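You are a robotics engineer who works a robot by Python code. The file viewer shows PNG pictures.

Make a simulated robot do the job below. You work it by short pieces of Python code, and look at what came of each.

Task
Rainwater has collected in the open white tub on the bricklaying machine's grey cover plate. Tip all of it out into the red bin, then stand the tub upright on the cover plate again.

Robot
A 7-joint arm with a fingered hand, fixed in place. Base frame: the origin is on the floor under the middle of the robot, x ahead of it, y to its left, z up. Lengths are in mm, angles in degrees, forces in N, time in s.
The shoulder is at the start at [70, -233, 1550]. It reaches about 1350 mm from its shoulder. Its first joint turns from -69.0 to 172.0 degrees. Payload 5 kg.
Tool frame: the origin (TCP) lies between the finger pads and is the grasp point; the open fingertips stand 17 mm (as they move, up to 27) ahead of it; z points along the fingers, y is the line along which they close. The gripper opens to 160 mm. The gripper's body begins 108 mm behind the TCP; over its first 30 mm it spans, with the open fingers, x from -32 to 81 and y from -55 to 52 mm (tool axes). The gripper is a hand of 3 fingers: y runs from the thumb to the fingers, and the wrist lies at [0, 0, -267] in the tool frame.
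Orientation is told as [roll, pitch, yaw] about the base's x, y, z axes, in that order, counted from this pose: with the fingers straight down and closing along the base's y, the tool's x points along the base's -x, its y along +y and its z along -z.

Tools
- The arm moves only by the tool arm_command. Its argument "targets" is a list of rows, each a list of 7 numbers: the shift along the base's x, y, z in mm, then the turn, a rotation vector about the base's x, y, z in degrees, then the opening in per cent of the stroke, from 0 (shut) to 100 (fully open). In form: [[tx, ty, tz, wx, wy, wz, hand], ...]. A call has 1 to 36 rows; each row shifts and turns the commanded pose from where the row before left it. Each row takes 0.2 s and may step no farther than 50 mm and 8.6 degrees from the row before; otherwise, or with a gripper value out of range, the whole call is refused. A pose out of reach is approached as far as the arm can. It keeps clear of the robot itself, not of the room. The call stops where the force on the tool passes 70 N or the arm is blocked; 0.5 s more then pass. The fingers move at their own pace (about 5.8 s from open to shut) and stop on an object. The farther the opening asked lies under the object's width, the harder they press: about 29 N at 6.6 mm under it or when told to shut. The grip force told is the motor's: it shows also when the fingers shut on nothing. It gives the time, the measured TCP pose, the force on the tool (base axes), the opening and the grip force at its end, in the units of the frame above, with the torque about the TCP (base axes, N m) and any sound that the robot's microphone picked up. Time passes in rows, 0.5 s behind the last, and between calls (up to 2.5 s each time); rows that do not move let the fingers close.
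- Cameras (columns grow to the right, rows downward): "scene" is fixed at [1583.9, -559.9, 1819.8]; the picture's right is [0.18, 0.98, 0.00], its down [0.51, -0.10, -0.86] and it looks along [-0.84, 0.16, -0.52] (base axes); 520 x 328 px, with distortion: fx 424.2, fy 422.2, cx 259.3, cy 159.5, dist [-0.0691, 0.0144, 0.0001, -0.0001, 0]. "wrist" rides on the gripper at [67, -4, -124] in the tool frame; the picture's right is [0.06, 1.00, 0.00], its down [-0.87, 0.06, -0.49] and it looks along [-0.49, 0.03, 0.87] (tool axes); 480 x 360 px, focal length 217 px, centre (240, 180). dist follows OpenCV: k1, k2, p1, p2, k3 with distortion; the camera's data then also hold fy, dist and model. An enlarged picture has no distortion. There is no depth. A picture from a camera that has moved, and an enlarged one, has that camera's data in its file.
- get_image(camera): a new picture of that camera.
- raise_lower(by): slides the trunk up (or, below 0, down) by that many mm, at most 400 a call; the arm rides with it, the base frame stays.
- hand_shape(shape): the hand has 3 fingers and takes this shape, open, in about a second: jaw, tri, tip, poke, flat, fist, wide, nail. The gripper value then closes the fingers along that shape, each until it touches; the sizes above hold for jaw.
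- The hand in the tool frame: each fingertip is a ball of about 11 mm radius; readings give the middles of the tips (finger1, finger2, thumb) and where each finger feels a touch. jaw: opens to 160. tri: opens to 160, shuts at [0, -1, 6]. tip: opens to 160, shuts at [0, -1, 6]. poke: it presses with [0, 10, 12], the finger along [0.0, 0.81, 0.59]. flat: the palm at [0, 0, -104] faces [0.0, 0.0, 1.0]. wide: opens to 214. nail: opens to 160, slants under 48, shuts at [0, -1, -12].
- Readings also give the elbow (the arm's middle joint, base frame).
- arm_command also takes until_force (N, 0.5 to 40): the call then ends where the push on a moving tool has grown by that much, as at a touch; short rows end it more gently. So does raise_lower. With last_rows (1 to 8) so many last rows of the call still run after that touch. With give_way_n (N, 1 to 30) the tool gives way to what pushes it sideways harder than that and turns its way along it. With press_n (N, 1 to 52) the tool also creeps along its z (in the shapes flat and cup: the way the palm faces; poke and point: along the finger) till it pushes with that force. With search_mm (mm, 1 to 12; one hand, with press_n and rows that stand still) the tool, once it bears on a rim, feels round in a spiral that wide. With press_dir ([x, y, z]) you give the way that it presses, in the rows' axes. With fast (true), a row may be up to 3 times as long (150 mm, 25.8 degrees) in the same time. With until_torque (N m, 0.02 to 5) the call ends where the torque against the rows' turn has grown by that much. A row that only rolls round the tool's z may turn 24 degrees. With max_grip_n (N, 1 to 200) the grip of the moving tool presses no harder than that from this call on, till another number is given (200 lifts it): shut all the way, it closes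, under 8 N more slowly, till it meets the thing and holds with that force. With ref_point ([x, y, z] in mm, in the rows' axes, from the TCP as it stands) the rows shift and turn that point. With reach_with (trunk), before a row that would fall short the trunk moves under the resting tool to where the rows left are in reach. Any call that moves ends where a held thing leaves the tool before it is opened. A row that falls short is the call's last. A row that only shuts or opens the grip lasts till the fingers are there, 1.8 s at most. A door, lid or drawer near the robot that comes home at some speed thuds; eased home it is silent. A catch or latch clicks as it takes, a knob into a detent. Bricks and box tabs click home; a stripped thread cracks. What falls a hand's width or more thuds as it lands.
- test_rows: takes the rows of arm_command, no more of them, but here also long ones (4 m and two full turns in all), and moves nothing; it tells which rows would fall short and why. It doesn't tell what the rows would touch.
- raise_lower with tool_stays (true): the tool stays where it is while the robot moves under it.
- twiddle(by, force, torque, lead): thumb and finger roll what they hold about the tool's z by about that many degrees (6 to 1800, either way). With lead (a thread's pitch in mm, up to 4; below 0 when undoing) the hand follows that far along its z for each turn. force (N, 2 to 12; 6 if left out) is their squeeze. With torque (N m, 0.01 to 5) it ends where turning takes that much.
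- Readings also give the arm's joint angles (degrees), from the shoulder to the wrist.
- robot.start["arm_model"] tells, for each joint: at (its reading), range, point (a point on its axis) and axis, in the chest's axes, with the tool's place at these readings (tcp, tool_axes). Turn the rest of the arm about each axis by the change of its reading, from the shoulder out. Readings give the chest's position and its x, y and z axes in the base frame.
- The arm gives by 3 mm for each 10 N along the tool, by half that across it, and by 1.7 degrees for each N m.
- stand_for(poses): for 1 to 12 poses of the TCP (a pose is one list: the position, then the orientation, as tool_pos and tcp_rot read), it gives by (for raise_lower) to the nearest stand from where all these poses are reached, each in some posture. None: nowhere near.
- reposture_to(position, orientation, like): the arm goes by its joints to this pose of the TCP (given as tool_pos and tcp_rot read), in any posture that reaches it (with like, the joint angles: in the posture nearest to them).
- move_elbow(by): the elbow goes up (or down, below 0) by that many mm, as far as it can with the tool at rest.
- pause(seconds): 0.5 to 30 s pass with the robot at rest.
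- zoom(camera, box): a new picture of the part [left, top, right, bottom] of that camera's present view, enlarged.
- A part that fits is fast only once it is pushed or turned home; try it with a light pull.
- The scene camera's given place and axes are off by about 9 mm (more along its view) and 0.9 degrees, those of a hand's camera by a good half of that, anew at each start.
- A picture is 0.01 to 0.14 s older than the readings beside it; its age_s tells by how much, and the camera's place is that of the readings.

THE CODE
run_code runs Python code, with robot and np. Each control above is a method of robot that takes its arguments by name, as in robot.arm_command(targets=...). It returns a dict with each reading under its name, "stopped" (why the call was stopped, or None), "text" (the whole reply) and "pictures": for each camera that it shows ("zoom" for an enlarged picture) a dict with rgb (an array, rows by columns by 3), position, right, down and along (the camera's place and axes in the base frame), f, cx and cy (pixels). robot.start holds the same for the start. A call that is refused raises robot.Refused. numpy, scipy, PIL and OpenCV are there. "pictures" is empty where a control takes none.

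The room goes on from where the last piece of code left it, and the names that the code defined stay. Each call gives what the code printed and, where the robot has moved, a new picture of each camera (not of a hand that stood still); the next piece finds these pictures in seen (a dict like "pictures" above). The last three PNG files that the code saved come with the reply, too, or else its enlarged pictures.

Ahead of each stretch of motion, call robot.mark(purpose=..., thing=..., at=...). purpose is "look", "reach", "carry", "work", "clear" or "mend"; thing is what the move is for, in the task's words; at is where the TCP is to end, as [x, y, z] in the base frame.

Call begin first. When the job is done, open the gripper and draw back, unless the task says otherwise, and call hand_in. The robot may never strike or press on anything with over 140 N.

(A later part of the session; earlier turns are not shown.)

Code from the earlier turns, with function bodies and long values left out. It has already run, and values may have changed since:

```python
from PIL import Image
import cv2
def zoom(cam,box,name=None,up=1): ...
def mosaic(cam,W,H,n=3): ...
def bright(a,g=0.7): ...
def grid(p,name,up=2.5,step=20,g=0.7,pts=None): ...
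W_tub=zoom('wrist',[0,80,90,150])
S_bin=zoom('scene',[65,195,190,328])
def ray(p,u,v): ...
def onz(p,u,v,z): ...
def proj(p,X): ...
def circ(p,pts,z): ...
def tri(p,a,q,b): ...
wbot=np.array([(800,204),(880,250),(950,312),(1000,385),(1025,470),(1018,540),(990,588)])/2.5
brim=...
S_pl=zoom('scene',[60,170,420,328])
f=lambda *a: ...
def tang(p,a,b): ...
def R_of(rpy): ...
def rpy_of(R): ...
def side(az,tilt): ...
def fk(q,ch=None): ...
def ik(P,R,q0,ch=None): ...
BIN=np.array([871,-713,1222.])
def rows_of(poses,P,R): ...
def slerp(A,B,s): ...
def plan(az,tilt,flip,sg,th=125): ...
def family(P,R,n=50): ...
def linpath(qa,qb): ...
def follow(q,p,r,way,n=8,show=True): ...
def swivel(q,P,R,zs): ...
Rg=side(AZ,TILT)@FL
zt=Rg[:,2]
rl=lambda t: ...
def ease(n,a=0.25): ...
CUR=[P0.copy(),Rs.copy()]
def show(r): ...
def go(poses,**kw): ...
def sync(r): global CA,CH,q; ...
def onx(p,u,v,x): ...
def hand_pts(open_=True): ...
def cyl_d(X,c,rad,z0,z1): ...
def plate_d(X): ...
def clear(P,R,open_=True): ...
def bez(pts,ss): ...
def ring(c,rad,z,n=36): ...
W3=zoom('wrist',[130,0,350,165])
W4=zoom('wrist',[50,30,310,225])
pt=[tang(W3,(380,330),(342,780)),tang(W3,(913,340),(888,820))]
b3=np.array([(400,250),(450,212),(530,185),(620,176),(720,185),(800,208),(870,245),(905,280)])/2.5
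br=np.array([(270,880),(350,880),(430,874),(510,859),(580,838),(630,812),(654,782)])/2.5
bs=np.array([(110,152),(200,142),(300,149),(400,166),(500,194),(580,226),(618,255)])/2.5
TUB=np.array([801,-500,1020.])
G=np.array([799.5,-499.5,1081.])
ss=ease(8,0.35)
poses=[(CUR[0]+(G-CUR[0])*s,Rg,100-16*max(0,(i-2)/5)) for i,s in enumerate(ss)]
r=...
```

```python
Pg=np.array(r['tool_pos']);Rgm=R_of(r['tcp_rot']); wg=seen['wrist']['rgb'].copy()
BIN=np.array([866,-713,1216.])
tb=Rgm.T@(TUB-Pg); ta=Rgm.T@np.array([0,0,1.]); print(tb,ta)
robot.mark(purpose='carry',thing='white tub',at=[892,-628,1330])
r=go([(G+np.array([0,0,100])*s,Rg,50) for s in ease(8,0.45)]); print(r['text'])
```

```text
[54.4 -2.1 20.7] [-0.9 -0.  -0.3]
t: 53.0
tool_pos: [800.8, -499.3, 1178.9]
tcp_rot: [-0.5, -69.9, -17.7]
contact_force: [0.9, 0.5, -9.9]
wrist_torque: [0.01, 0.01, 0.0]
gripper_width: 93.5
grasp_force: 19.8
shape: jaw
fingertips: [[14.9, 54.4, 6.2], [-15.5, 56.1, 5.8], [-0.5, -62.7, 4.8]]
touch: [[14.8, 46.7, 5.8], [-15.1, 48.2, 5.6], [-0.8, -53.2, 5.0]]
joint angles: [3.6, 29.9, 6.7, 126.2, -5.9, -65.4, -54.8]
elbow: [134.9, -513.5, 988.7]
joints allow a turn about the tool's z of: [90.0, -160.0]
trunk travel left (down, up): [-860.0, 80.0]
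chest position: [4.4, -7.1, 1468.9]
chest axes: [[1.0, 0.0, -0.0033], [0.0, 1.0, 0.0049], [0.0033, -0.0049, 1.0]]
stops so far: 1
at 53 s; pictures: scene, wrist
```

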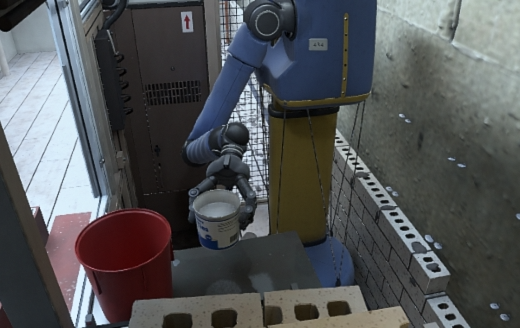

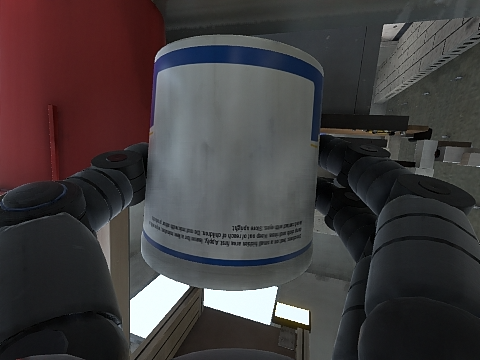

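```python
def hand_closed():
    out=[]
    for x,sg,ch in ((0,-1,[(30,-117,17),(72,-58,18),(72,-20,15),(63,5,12)]),(16,1,[(35,-117,16),(72,-58,15),(72,-18,14),(56,6,12)]),(-16,1,[(35,-117,16),(72,-58,15),(72,-18,14),(56,6,12)])):
        for a,b in zip(ch[:-1],ch[1:]):
            for s in np.linspace(0,1,6):
                y,z,rr=np.array(a)*(1-s)+np.array(b)*s; out.append((x,sg*y,z,rr))
    H=hand_pts(); out+= [tuple(h) for h in H[-15:]]
    for hgt in np.linspace(0,105,8):
        for X in ring(TUB,47.5+hgt/105*7,TUB[2]+hgt,24): out.append((*(Rgm.T@(X-Pg)),0))
    return np.array(out)
HC=hand_closed()
def binclear(P,R): return (cyl_d(HC[:,:3]@R.T+P,BIN,101,1020,BIN[2])-HC[:,3]).min()
def pour_pose(phi,g=50):
    R=rl(phi); ax=R@ta; dr=np.r_[ax[:2],0]; dr/=np.linalg.norm(dr)
    low=np.array([0,0,-1.])+ax*ax[2]; low/=np.linalg.norm(low)
    lip=R@tb+ax*105+54*low
    s=np.interp(phi,[20,36,90,140],[26,18,18,5])
    P=BIN-s*dr-lip; P[2]=np.interp(phi,[20,50,90,140],[1312,1316,1316,1312])
    return (P,R,g),P+lip,np.degrees(np.arccos(ax[2])),dr
for phi in (20,36,50,65,80,95,110,125,140):
    (P,R,_),lip,th,dr=pour_pose(phi); print(phi,round(th),P,lip,round(binclear(P,R)))
P20=pour_pose(20)[0][0]
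ss=ease(16,0.4);pts=bez([CUR[0],CUR[0]+[0,0,120],[825,-535,1335],P20],ss)
carry=[(p,rl(20*np.clip((s-0.45)/0.55,0,1)**1.5),50) for p,s in zip(pts,ss)]
cl=[round(binclear(p,R)) for p,R,_ in carry];print(cl)
t=robot.test_rows(targets=rows_of(carry+[pour_pose(a)[0] for a in range(30,141,10)],*CUR))['text'];print(t.split('\n')[0])
if t.startswith('every') and min(cl)>=18:
    robot.mark(purpose='carry',thing='white tub',at=[float(v) for v in P20])
    r=go(carry); print(r['text'])
    grid(zoom('scene',[60,130,250,290]),'a.png',step=0,up=2.2)
```

```text
20 19 [ 900.5 -624.9 1312. ] [ 875.7 -688.9 1337.8] 25
36 34 [ 903.4 -630.1 1314.1] [ 873.5 -696.6 1321.3] 22
50 47 [ 907.2 -632.2 1316. ] [ 874.2 -697.  1306.6] 24
65 61 [ 909.6 -638.4 1316. ] [ 875.1 -697.5 1289.4] 31
80 75 [ 909.8 -648.3 1316. ] [ 876.1 -698.1 1274. ] 25
95 88 [ 907.  -661.9 1315.6] [ 876.4 -700.  1260.8] 24
110 101 [ 899.8 -678.8 1314.4] [ 874.9 -703.8 1250.1] 27
125 113 [ 889.8 -695.  1313.2] [ 873.  -707.5 1242.9] 26
140 124 [ 877.2 -708.1 1312. ] [ 870.4 -710.6 1239.2] 23
[60, 60, 59, 58, 58, 61, 55, 47, 42, 39, 37, 33, 30, 27, 25, 25]
every row is in reach
t: 57.1
tool_pos: [902.2, -626.0, 1310.1]
tcp_rot: [42.3, -62.4, -64.0]
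contact_force: [-0.3, 0.4, -9.4]
wrist_torque: [-0.01, 0.08, 0.05]
gripper_width: 92.8
grasp_force: 19.8
shape: jaw
fingertips: [[14.5, 53.2, 7.2], [-15.3, 54.4, 7.3], [0.6, -63.6, 5.0]]
touch: [[14.8, 45.8, 6.1], [-15.1, 47.6, 5.3], [-0.9, -55.5, 5.9]]
joint angles: [30.1, 16.5, 29.4, 110.8, -43.3, -70.3, -36.1]
elbow: [364.4, -411.2, 1026.3]
joints allow a turn about the tool's z of: [240.0, -200.0]
trunk travel left (down, up): [-860.0, 80.0]
chest position: [7.2, -7.1, 1470.1]
chest axes: [[1.0, 0.0, -0.0047], [0.0, 1.0, 0.005], [0.0047, -0.005, 1.0]]
stops so far: 1
at 57 s; pictures: scene, wrist, a.png
```

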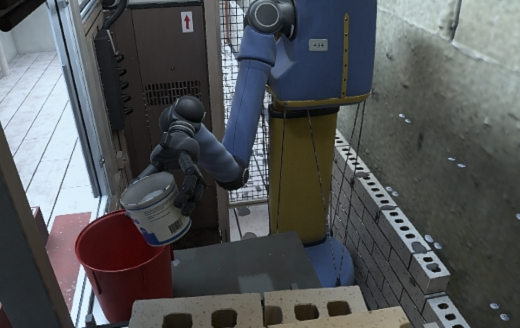

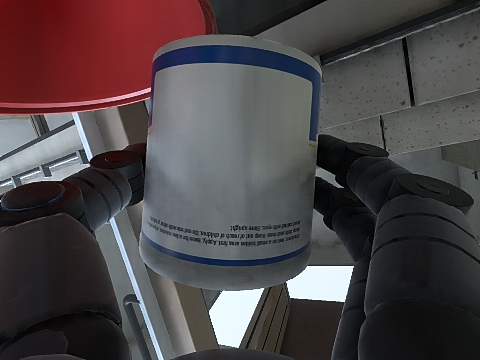

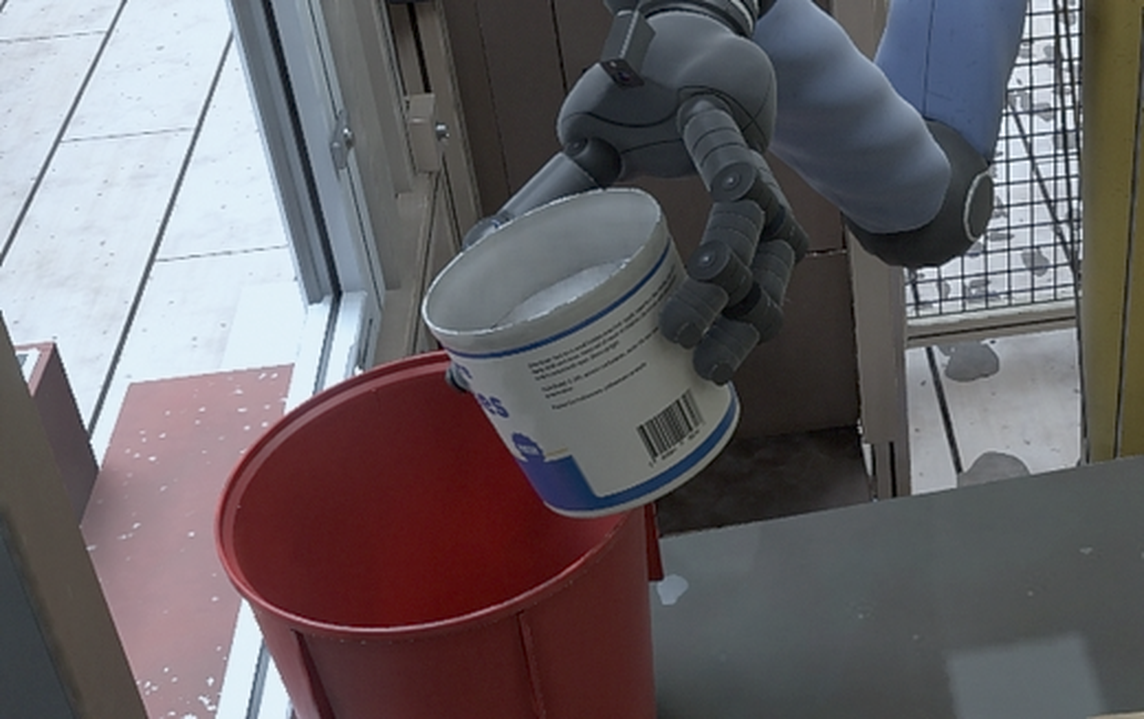

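```python
W5=zoom('wrist',[0,0,240,180])
X=ring(BIN,100,BIN[2],72); X=X[(X-W5['position'])@W5['along']>10]
grid(W5,'a.png',step=0,up=2,pts=proj(W5,X))
```

```text
at 57 s; pictures: a.png
```

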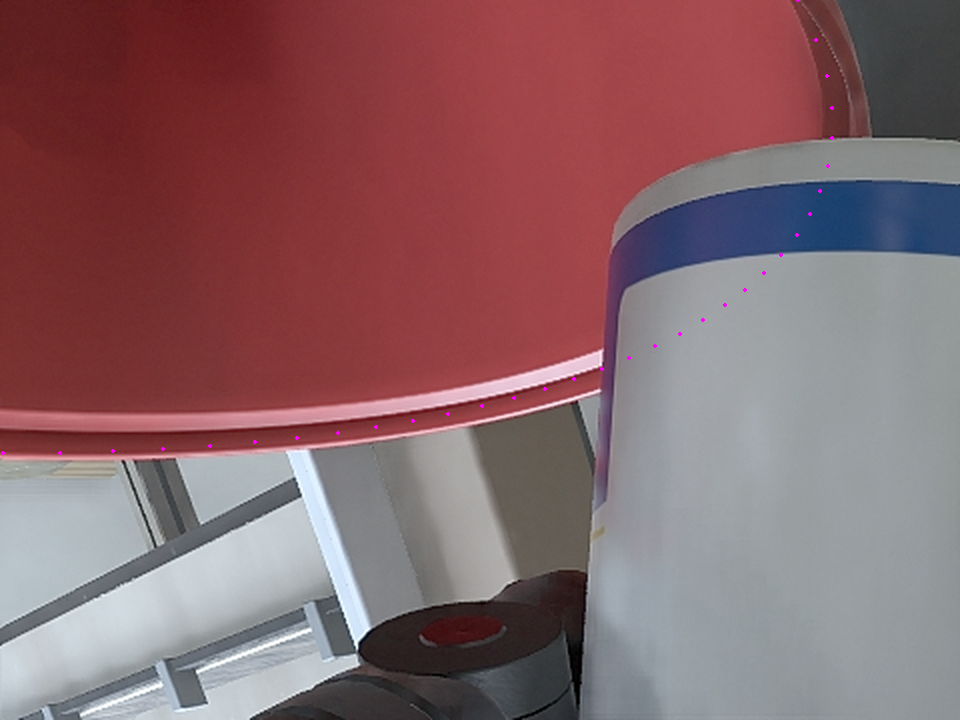

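```python
BIN=np.array([867,-711,1217.])
ph=np.r_[21,23,25.5,28,30,32,np.linspace(33.5,66,30)]
robot.mark(purpose='work',thing='rainwater, from the white tub into the red bin',at=[float(v) for v in pour_pose(140)[0][0]])
r=go([pour_pose(a)[0] for a in ph]); 
grid(zoom('scene',[60,150,250,310]),'a.png',step=0,up=2.2); print(r['text'])
```

```text
t: 64.8
tool_pos: [913.1, -636.8, 1314.0]
tcp_rot: [68.2, -22.8, -99.1]
contact_force: [0.5, 0.7, -9.5]
wrist_torque: [-0.04, 0.03, 0.02]
gripper_width: 90.4
grasp_force: 20.0
shape: jaw
fingertips: [[14.5, 52.1, 6.1], [-15.0, 53.2, 5.9], [-0.1, -66.7, 5.2]]
touch: [[15.5, 44.2, 6.5], [-14.2, 45.1, 5.6], [-1.2, -57.5, 3.0]]
joint angles: [36.9, 4.2, 38.3, 109.6, -30.3, -74.1, -18.7]
elbow: [429.3, -297.0, 1041.6]
joints allow a turn about the tool's z of: [360.0, -250.0]
trunk travel left (down, up): [-860.0, 80.0]
chest position: [7.3, -6.9, 1468.9]
chest axes: [[1.0, 0.0001, -0.005], [-0.0001, 1.0, 0.0046], [0.005, -0.0046, 1.0]]
stops so far: 1
at 65 s; pictures: scene, wrist, a.png
```

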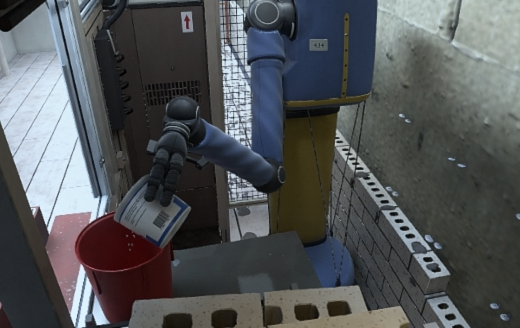

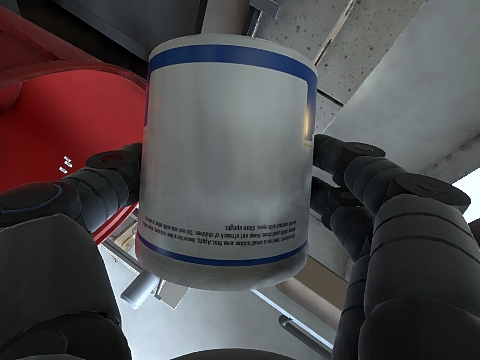

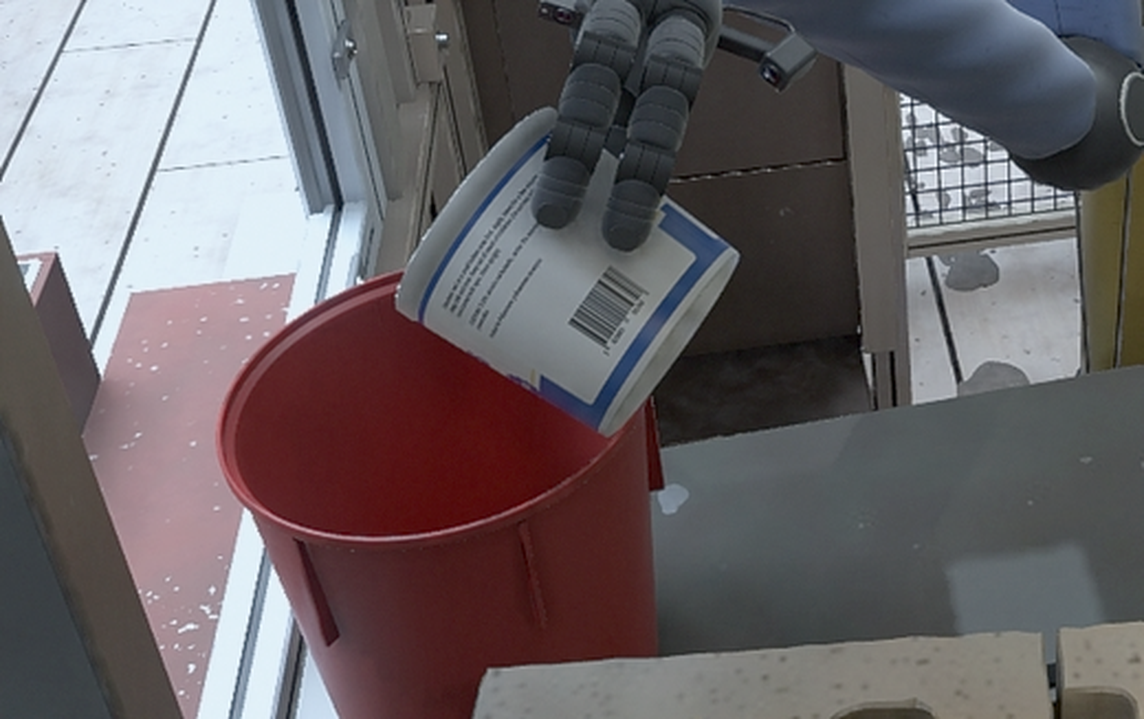

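```python
ph=np.r_[np.linspace(67.2,95,21),97,100,104,109,114,119,124,129,133,136.5,139,140]
robot.mark(purpose='work',thing='rainwater, from the white tub into the red bin',at=[float(v) for v in pour_pose(140)[0][0]])
r=go([pour_pose(a)[0] for a in ph]); show(r)
Image.fromarray(np.hstack([cv2.resize(r['pictures']['scene']['rgb'][150:328,40:280],(720,540)),cv2.resize(r['pictures']['wrist']['rgb'],(720,540))])).save('b.png')
r=robot.pause(seconds=2); print(r['text'])
grid(zoom('scene',[60,150,250,310]),'a.png',step=0,up=2.2)
```

```text
{'stopped': None, 't': 71.9, 'tool_pos': [879.4, -704.6, 1308.5], 'tcp_rot': [60.2, 45.6, -130.6], 'contact_force': [-0.2, 0.6, -7.5], 'wrist_torque': [-0.08, 0.13, -0.01], 'gripper_width': 90.3, 'grasp_force': 19.8, 'joint angles': [51.3, -7.0, 56.6, 109.1, -6.5, -79.2, 7.6], 'elbow': [521.7, -199.1, 1133.7]}
Traceback (most recent call last):
  File "code30", line 5, in <module>
    Image.fromarray(np.hstack([cv2.resize(r['pictures']['scene']['rgb'][150:328,40:280],(720,540)),cv2.resize(r['pictures']['wrist']['rgb'],(720,540))])).save('b.png')
                                          ~~~~~~~~~~~~~^^^^^^^^^
KeyError: 'scene'
at 72 s; pictures: scene, wrist
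```

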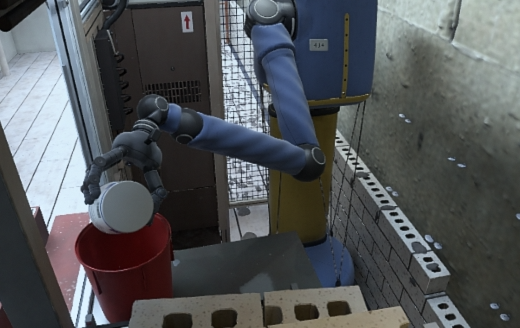

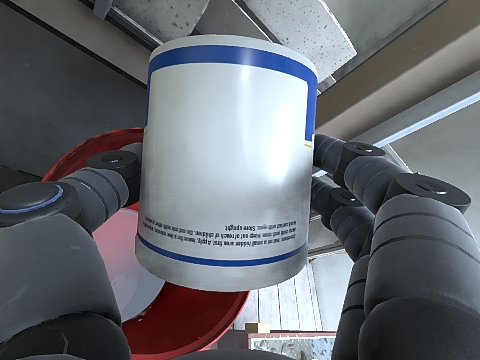

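```python
r=robot.pause(seconds=2); print(r['text'])
grid(zoom('scene',[60,150,250,310]),'a.png',step=0,up=2.2)
W6=zoom('wrist',[20,120,300,360]); grid(W6,'b.png',up=2.5)
```

```text
t: 74.2
tool_pos: [879.6, -704.7, 1308.5]
tcp_rot: [60.1, 45.6, -130.5]
contact_force: [0.7, -0.1, -8.0]
mean force: [-0.02, 0.02, -7.53]
wrist_torque: [-0.05, 0.09, 0.01]
gripper_width: 90.3
grasp_force: 19.8
shape: jaw
fingertips: [[14.5, 52.1, 6.1], [-15.0, 53.2, 5.9], [-0.1, -66.7, 5.2]]
touch: [[15.2, 44.7, 6.0], [-15.1, 44.8, 6.4], [-1.0, -56.8, 2.7]]
joint angles: [51.2, -6.9, 56.5, 109.0, -6.5, -79.3, 7.7]
elbow: [523.7, -195.7, 1133.7]
trunk travel left (down, up): [-860.0, 80.0]
chest position: [7.1, -6.4, 1469.0]
chest axes: [[1.0, 0.0, -0.0053], [0.0, 1.0, 0.0041], [0.0053, -0.0041, 1.0]]
stops so far: 1
at 74 s; pictures: scene, wrist, a.png, b.png
```

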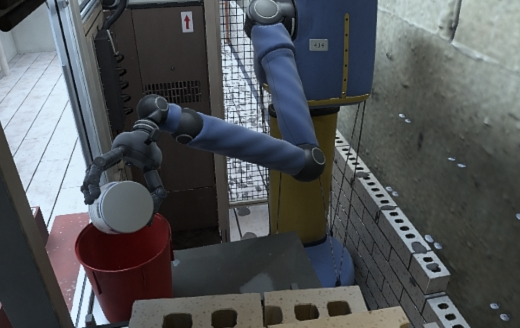

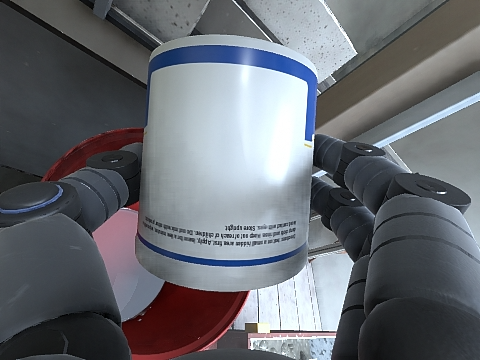

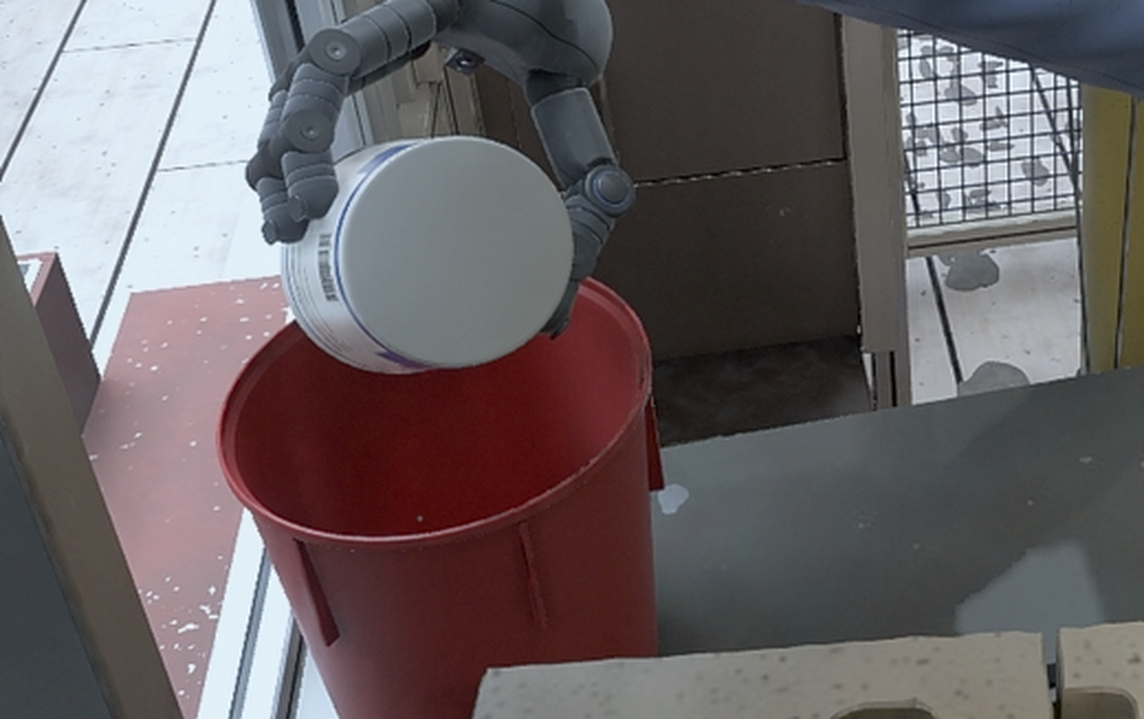

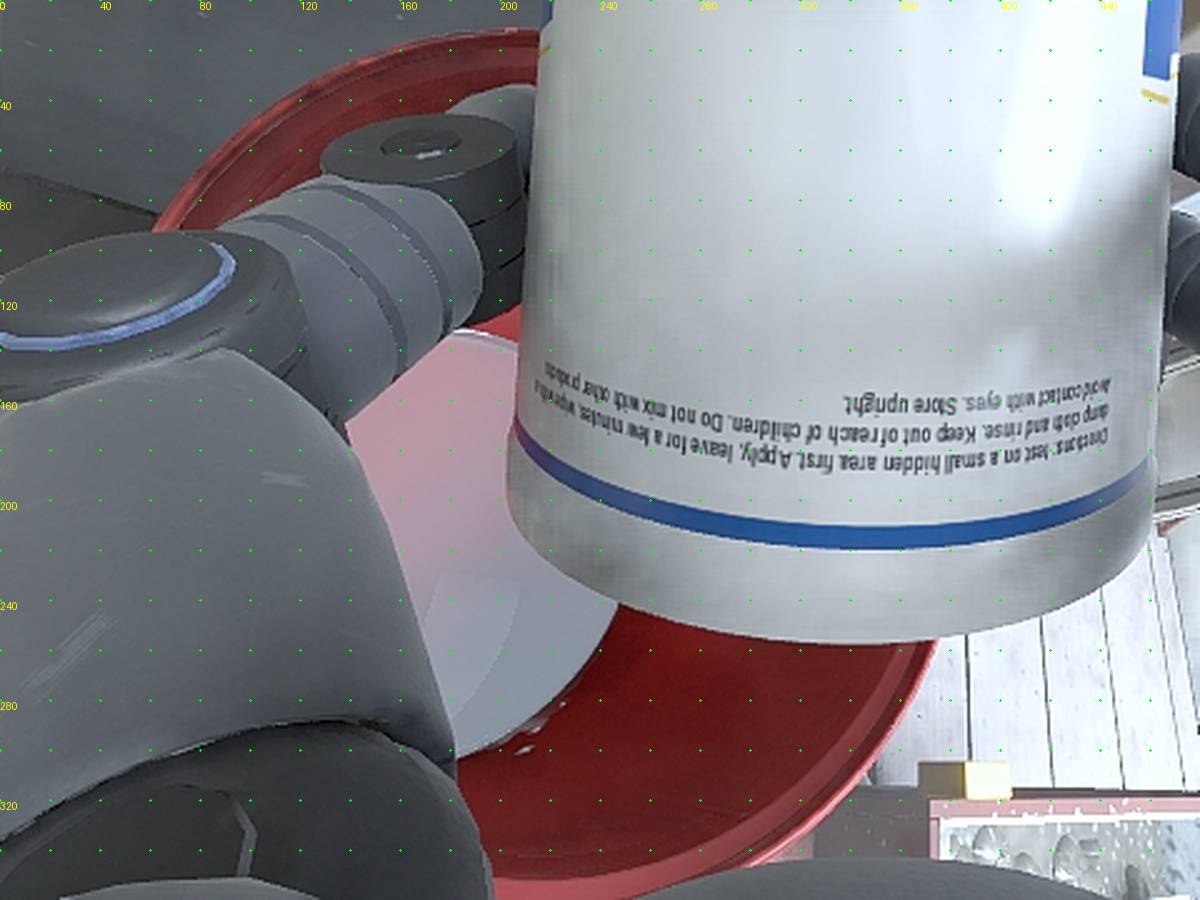

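```python
wp=np.array([(455,332),(485,336),(515,345),(616,608),(595,655),(555,700),(510,735),(465,757)])/2.5
ip=np.array([(520,600),(508,640),(485,680),(455,715)])/2.5
rp=np.array([(155,228),(210,160),(290,95),(380,52),(470,32),(535,29),(938,645),(900,730),(840,805),(770,862)])/2.5
print('rim',circ(W6,rp,1217))
for z in (1022,1030,1040,1050,1060): print(z,circ(W6,wp,z))
c=circ(W6,rp,1217)[0][:2]
print([np.linalg.norm(onz(W6,*a,1023)[:2]-c).round(1) for a in ip])
S7=zoom('scene',[60,130,250,290])
P=np.array([902.2,-626.0,1310.1]);R=R_of([42.3,-62.4,-64.0]);off=np.array([-11,-5,0])
def tubring(h,rad): return (ring(TUB,rad,TUB[2]+h,24)-Pg)@Rgm@R.T+P+off
A=tubring(69,51);ax=R@ta;B=A+np.outer((A[:,2].mean()-A[:,2])/ax[2],ax)
print('rim',(proj(S7,tubring(106,54))*2.2)[8:19].round().tolist())
print('tilted',(proj(S7,A)*2.2)[8:19].round().tolist());print('level',(proj(S7,B)*2.2)[8:19].round().tolist())
grid(zoom('scene',[75,205,175,275]),'a.png',step=0,up=2)
```

```text
rim (array([ 878.3, -709.9,  103. ]), np.float64(0.6))
1022 (array([ 877.6, -709.4,   82.9]), np.float64(0.9))
1030 (array([ 876. , -707.7,   81.1]), np.float64(0.9))
1040 (array([ 874. , -705.6,   78.9]), np.float64(0.9))
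1050 (array([ 871.9, -703.5,   76.7]), np.float64(0.9))
1060 (array([ 869.9, -701.4,   74.5]), np.float64(0.9))
[np.float64(43.7), np.float64(52.4), np.float64(60.7), np.float64(68.1)]
rim [[655.0, 191.0], [640.0, 185.0], [620.0, 184.0], [596.0, 187.0], [568.0, 194.0], [540.0, 205.0], [511.0, 219.0], [485.0, 235.0], [462.0, 253.0], [445.0, 271.0], [434.0, 289.0]]
tilted [[681.0, 262.0], [668.0, 255.0], [649.0, 253.0], [626.0, 256.0], [600.0, 262.0], [574.0, 272.0], [548.0, 286.0], [523.0, 301.0], [503.0, 318.0], [487.0, 336.0], [477.0, 353.0]]
level [[692.0, 283.0], [675.0, 270.0], [653.0, 261.0], [626.0, 256.0], [596.0, 255.0], [566.0, 258.0], [537.0, 265.0], [510.0, 276.0], [487.0, 290.0], [470.0, 306.0], [461.0, 324.0]]
at 74 s; pictures: a.png
```

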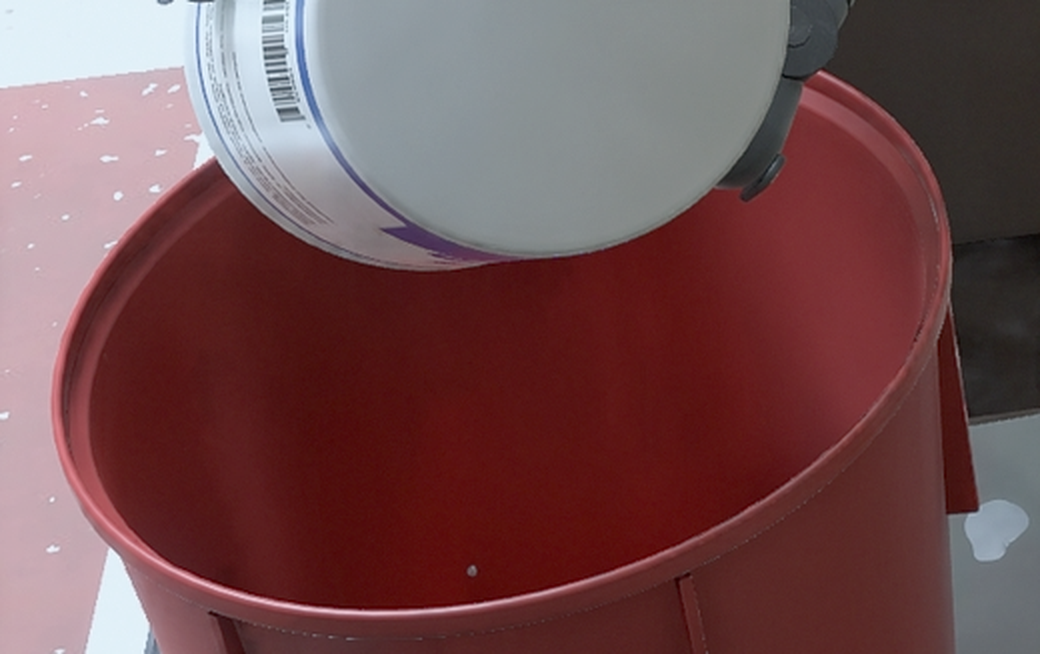

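```python
ph=np.r_[137.5,132,np.linspace(124,20,14)]
back=[pour_pose(a)[0] for a in ph]
Pend=G+[0,2,14]
ss=ease(15,0.35);pts=bez([back[-1][0],[815,-525,1345],G+[0,2,240],Pend],ss)
phs=[13,7,3,1]+[0]*11
back+=[(p,rl(a),50) for p,a in zip(pts,phs)]
cl=[round(binclear(p,R)) for p,R,_ in back];print(cl)
t=robot.test_rows(targets=rows_of(back,*CUR))['text'];print(t.split('\n')[0])
if t.startswith('every') and min(cl)>=18:
    robot.mark(purpose='carry',thing='white tub',at=[float(v) for v in G])
    r=go(back); print(r['text'])
    grid(zoom('scene',[180,205,270,290]),'a.png',step=0,up=2)
```

```text
[22, 24, 26, 28, 25, 23, 23, 24, 25, 28, 27, 23, 22, 21, 22, 24, 28, 34, 41, 46, 48, 49, 53, 57, 55, 58, 59, 60, 60, 60, 60]
every row is in reach
t: 81.3
tool_pos: [800.7, -496.8, 1090.8]
tcp_rot: [-0.7, -70.2, -17.1]
contact_force: [0.3, -0.2, -7.8]
wrist_torque: [0.05, 0.02, -0.04]
gripper_width: 90.5
grasp_force: 20.2
shape: jaw
fingertips: [[14.5, 52.1, 6.1], [-15.0, 53.2, 5.9], [0.3, -65.1, 4.8]]
touch: [[15.5, 45.0, 5.9], [-14.7, 46.2, 5.9], [-0.7, -57.1, 3.4]]
joint angles: [-1.5, 24.8, 4.8, 121.6, 5.7, -55.3, -67.4]
elbow: [92.9, -470.5, 959.6]
joints allow a turn about the tool's z of: [100.0, -140.0]
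trunk travel left (down, up): [-860.0, 80.0]
chest position: [3.4, -8.1, 1467.6]
chest axes: [[1.0, 0.0, -0.0029], [0.0, 1.0, 0.0046], [0.0029, -0.0046, 1.0]]
stops so far: 1
at 81 s; pictures: scene, wrist, a.png
```

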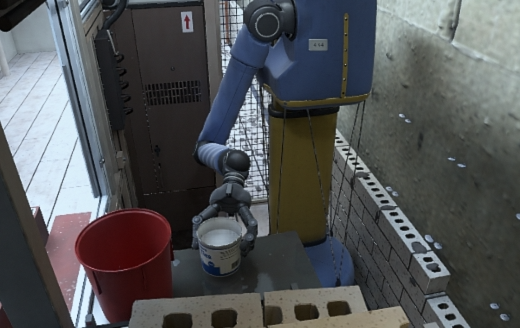

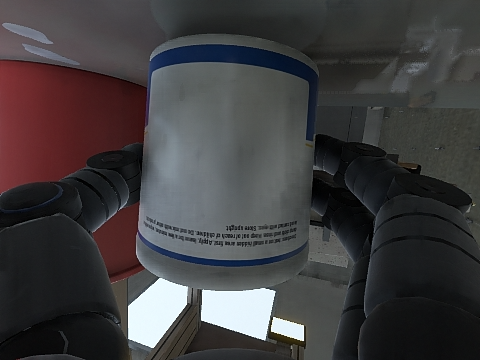

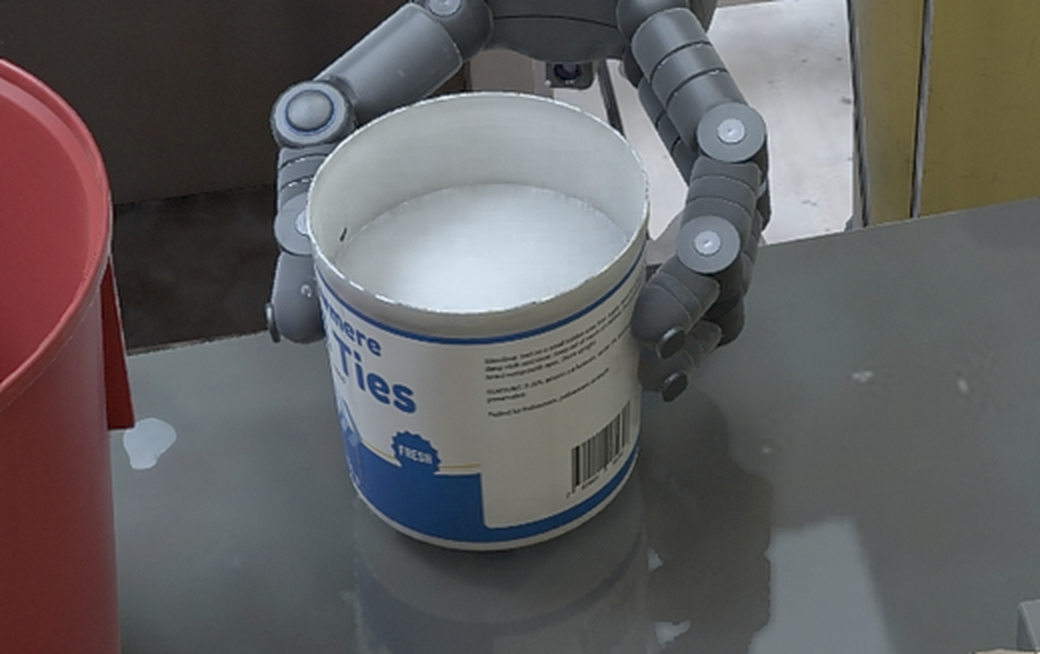

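```python
robot.mark(purpose='carry',thing='white tub',at=[float(v) for v in G])
r=go([(CUR[0]-[0,0,dz],Rg,50) for dz in np.cumsum([3,3,2.5,1.5,1,1,1,1,1,1,1,1])],until_force=5); print(r['text'])
grid(zoom('wrist',[120,0,360,120]),'a.png',step=0,up=2)
```

```text
t: 83.9
tool_pos: [800.7, -497.3, 1078.1]
tcp_rot: [-0.8, -70.2, -17.0]
contact_force: [1.3, 0.6, -4.3]
wrist_torque: [0.03, 0.1, -0.01]
gripper_width: 90.6
grasp_force: 20.1
shape: jaw
fingertips: [[15.4, 53.6, 4.9], [-14.9, 54.1, 6.1], [0.3, -65.1, 4.8]]
touch: [[15.4, 45.1, 5.9], [-15.6, 45.9, 6.0], [-1.1, -57.9, 3.1]]
joint angles: [-2.1, 24.7, 4.4, 120.8, 6.5, -54.1, -67.8]
elbow: [90.6, -471.2, 959.8]
joints allow a turn about the tool's z of: [100.0, -140.0]
trunk travel left (down, up): [-860.0, 80.0]
chest position: [3.1, -7.8, 1467.6]
chest axes: [[1.0, 0.0, -0.0027], [0.0, 1.0, 0.0044], [0.0027, -0.0044, 1.0]]
stops so far: 1
stopped in row 10: the force on the tool changed by as much as was asked; the commanded pose now lies on the row's line, as far along as the tool got
at 84 s; pictures: scene, wrist, a.png
```

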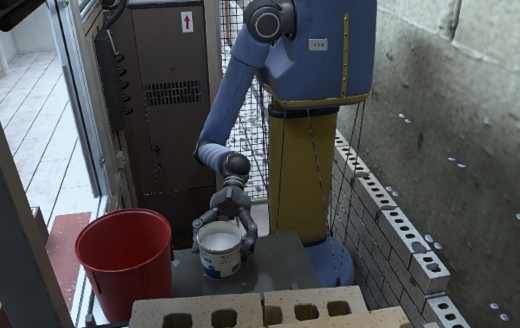

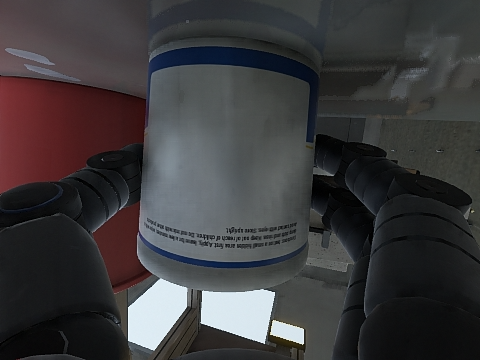

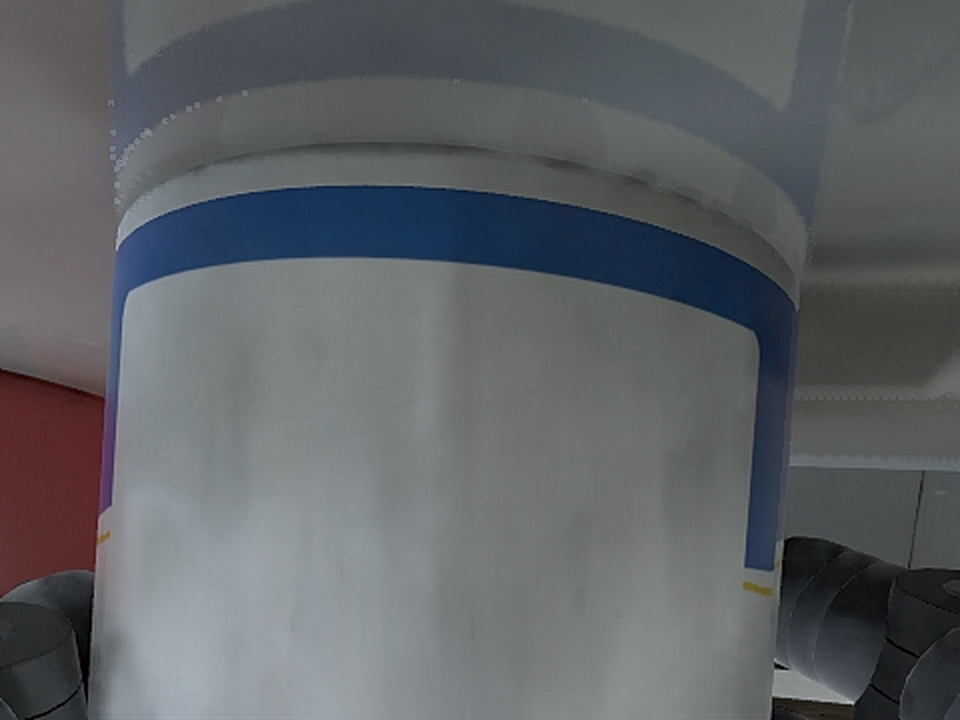

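```python
Pc,Rc=CUR[0].copy(),CUR[1].copy()
Pout=Pc-150*zt+[0,0,35]
robot.mark(purpose='clear',thing='white tub',at=[float(v) for v in Pout])
poses=[(Pc,Rc,84)]+[(p,Rc,100) for p in bez([Pc,Pc-90*zt,Pout],ease(9,0.4))]
t=robot.test_rows(targets=rows_of(poses,*CUR))['text'];print(t.split('\n')[0])
if t.startswith('every'):
    r=go(poses); print(r['text'])
E=zoom('scene',[60,170,420,328])
Image.fromarray(cv2.resize(bright(np.vstack([S_pl['rgb'][110:],E['rgb'][110:]])),None,fx=2.4,fy=2.4,interpolation=cv2.INTER_CUBIC)).save('a.png')
grid(zoom('scene',[180,210,270,290]),'b.png',step=0,up=2.5)
```

```text
every row is in reach
t: 88.2
tool_pos: [667.7, -453.1, 1163.5]
tcp_rot: [-0.9, -70.3, -16.9]
contact_force: [-0.2, -0.1, -1.1]
wrist_torque: [0.02, 0.0, 0.02]
gripper_width: 160.2
grasp_force: 0.0
shape: jaw
fingertips: [[15.8, 91.0, 5.7], [-14.2, 90.5, 6.2], [0.4, -92.3, 4.6]]
joint angles: [-10.7, 24.3, 7.0, 140.5, 11.2, -65.7, -72.0]
elbow: [11.5, -466.1, 960.5]
joints allow a turn about the tool's z of: [250.0, -100.0]
trunk travel left (down, up): [-860.0, 80.0]
chest position: [2.5, -6.1, 1468.8]
chest axes: [[1.0, 0.0, -0.0016], [0.0, 1.0, 0.004], [0.0016, -0.004, 1.0]]
stops so far: 1
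at 88 s; pictures: scene, wrist, a.png, b.png
```

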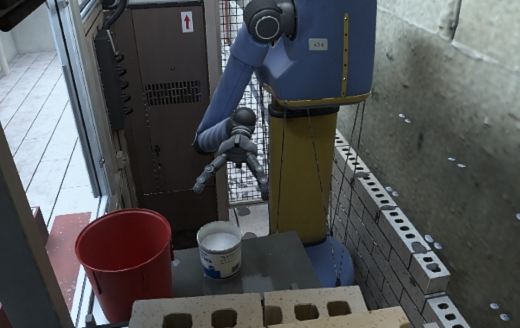

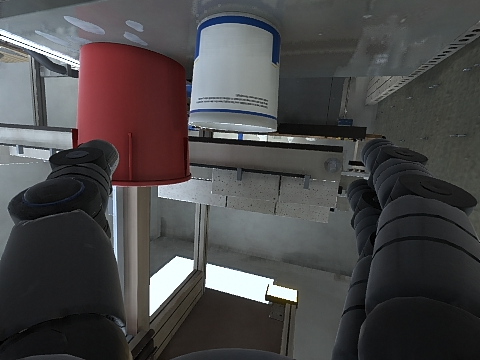

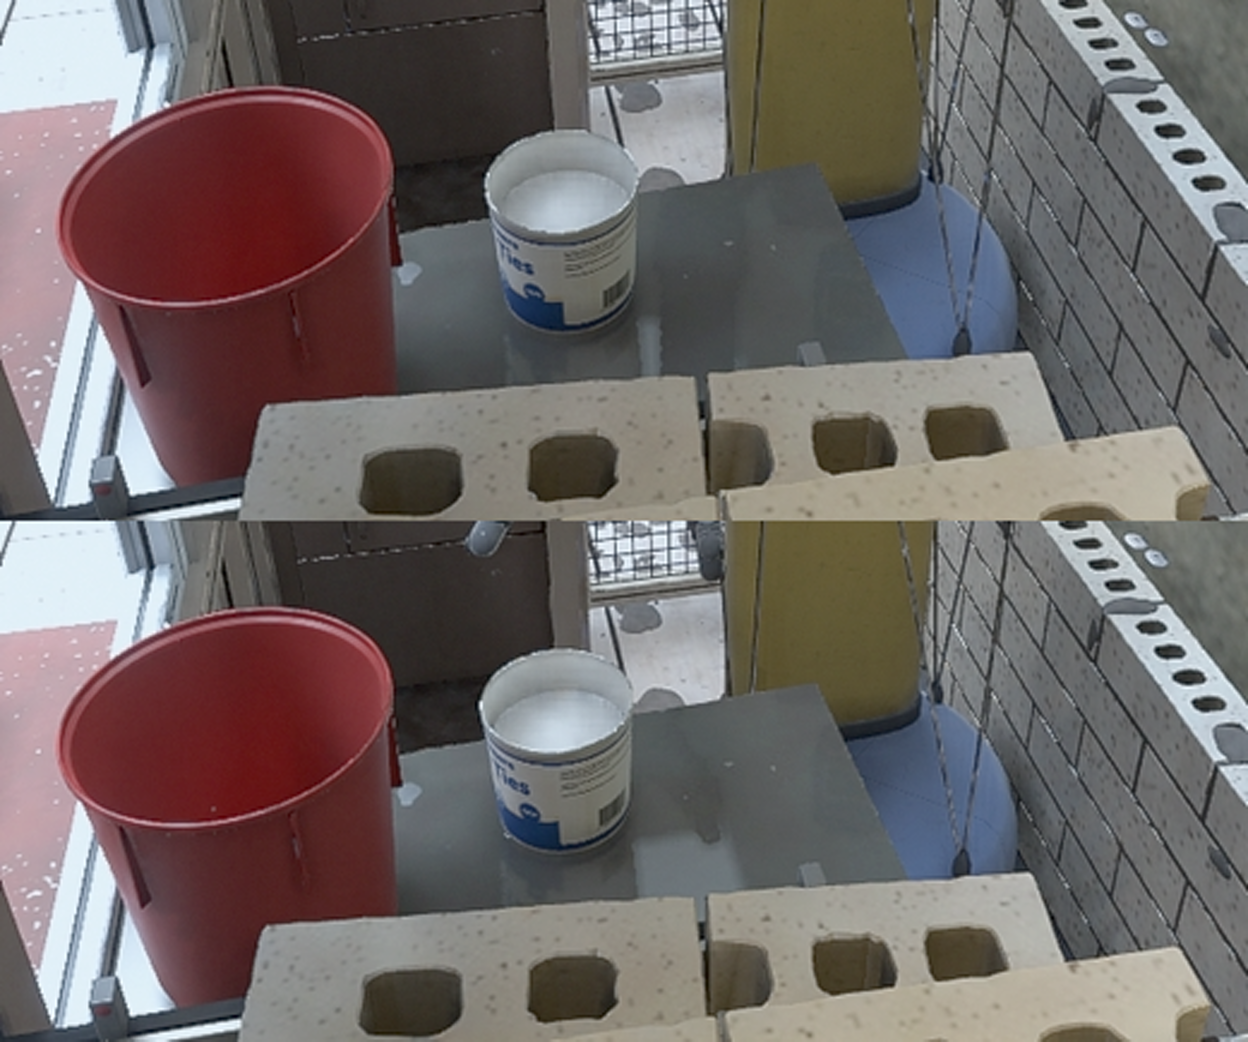

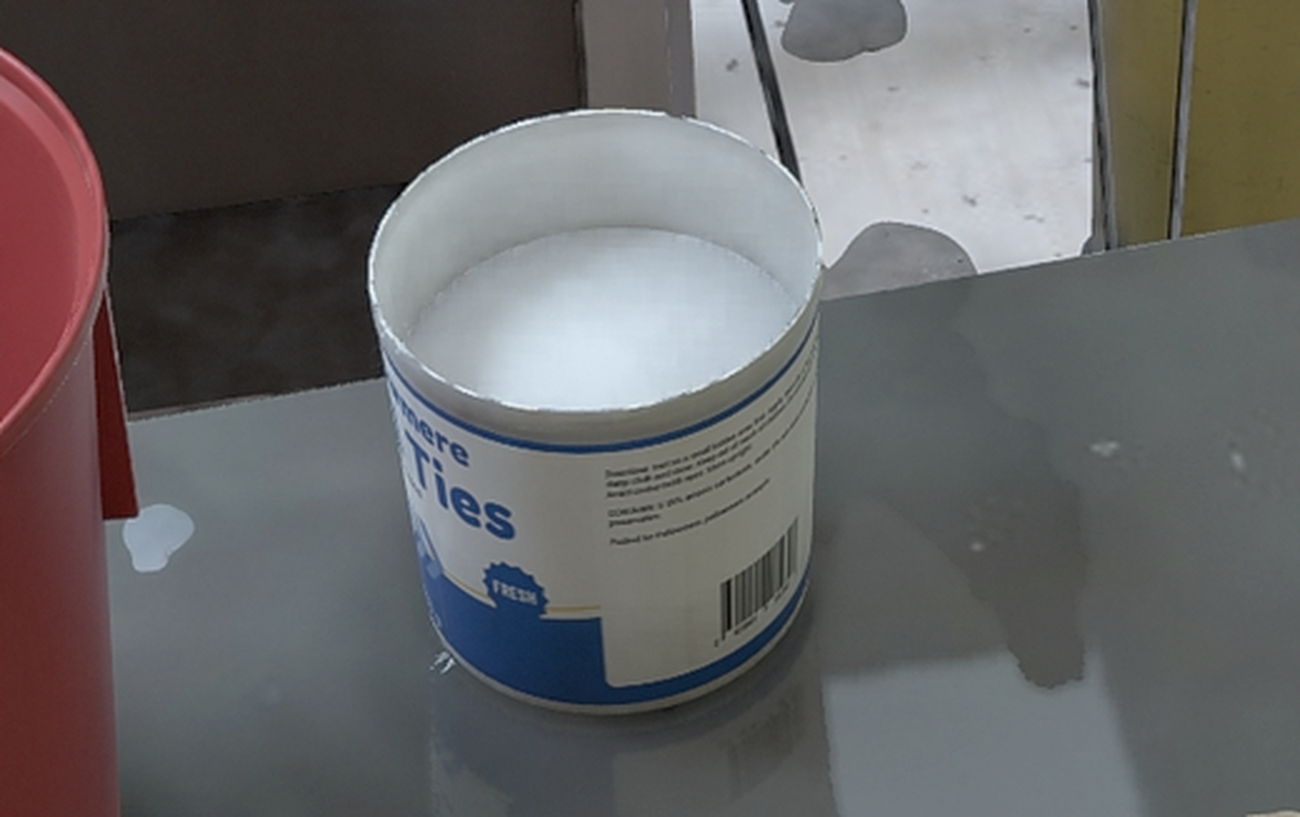

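Request:
hand_in()

```text
Handed in.
```

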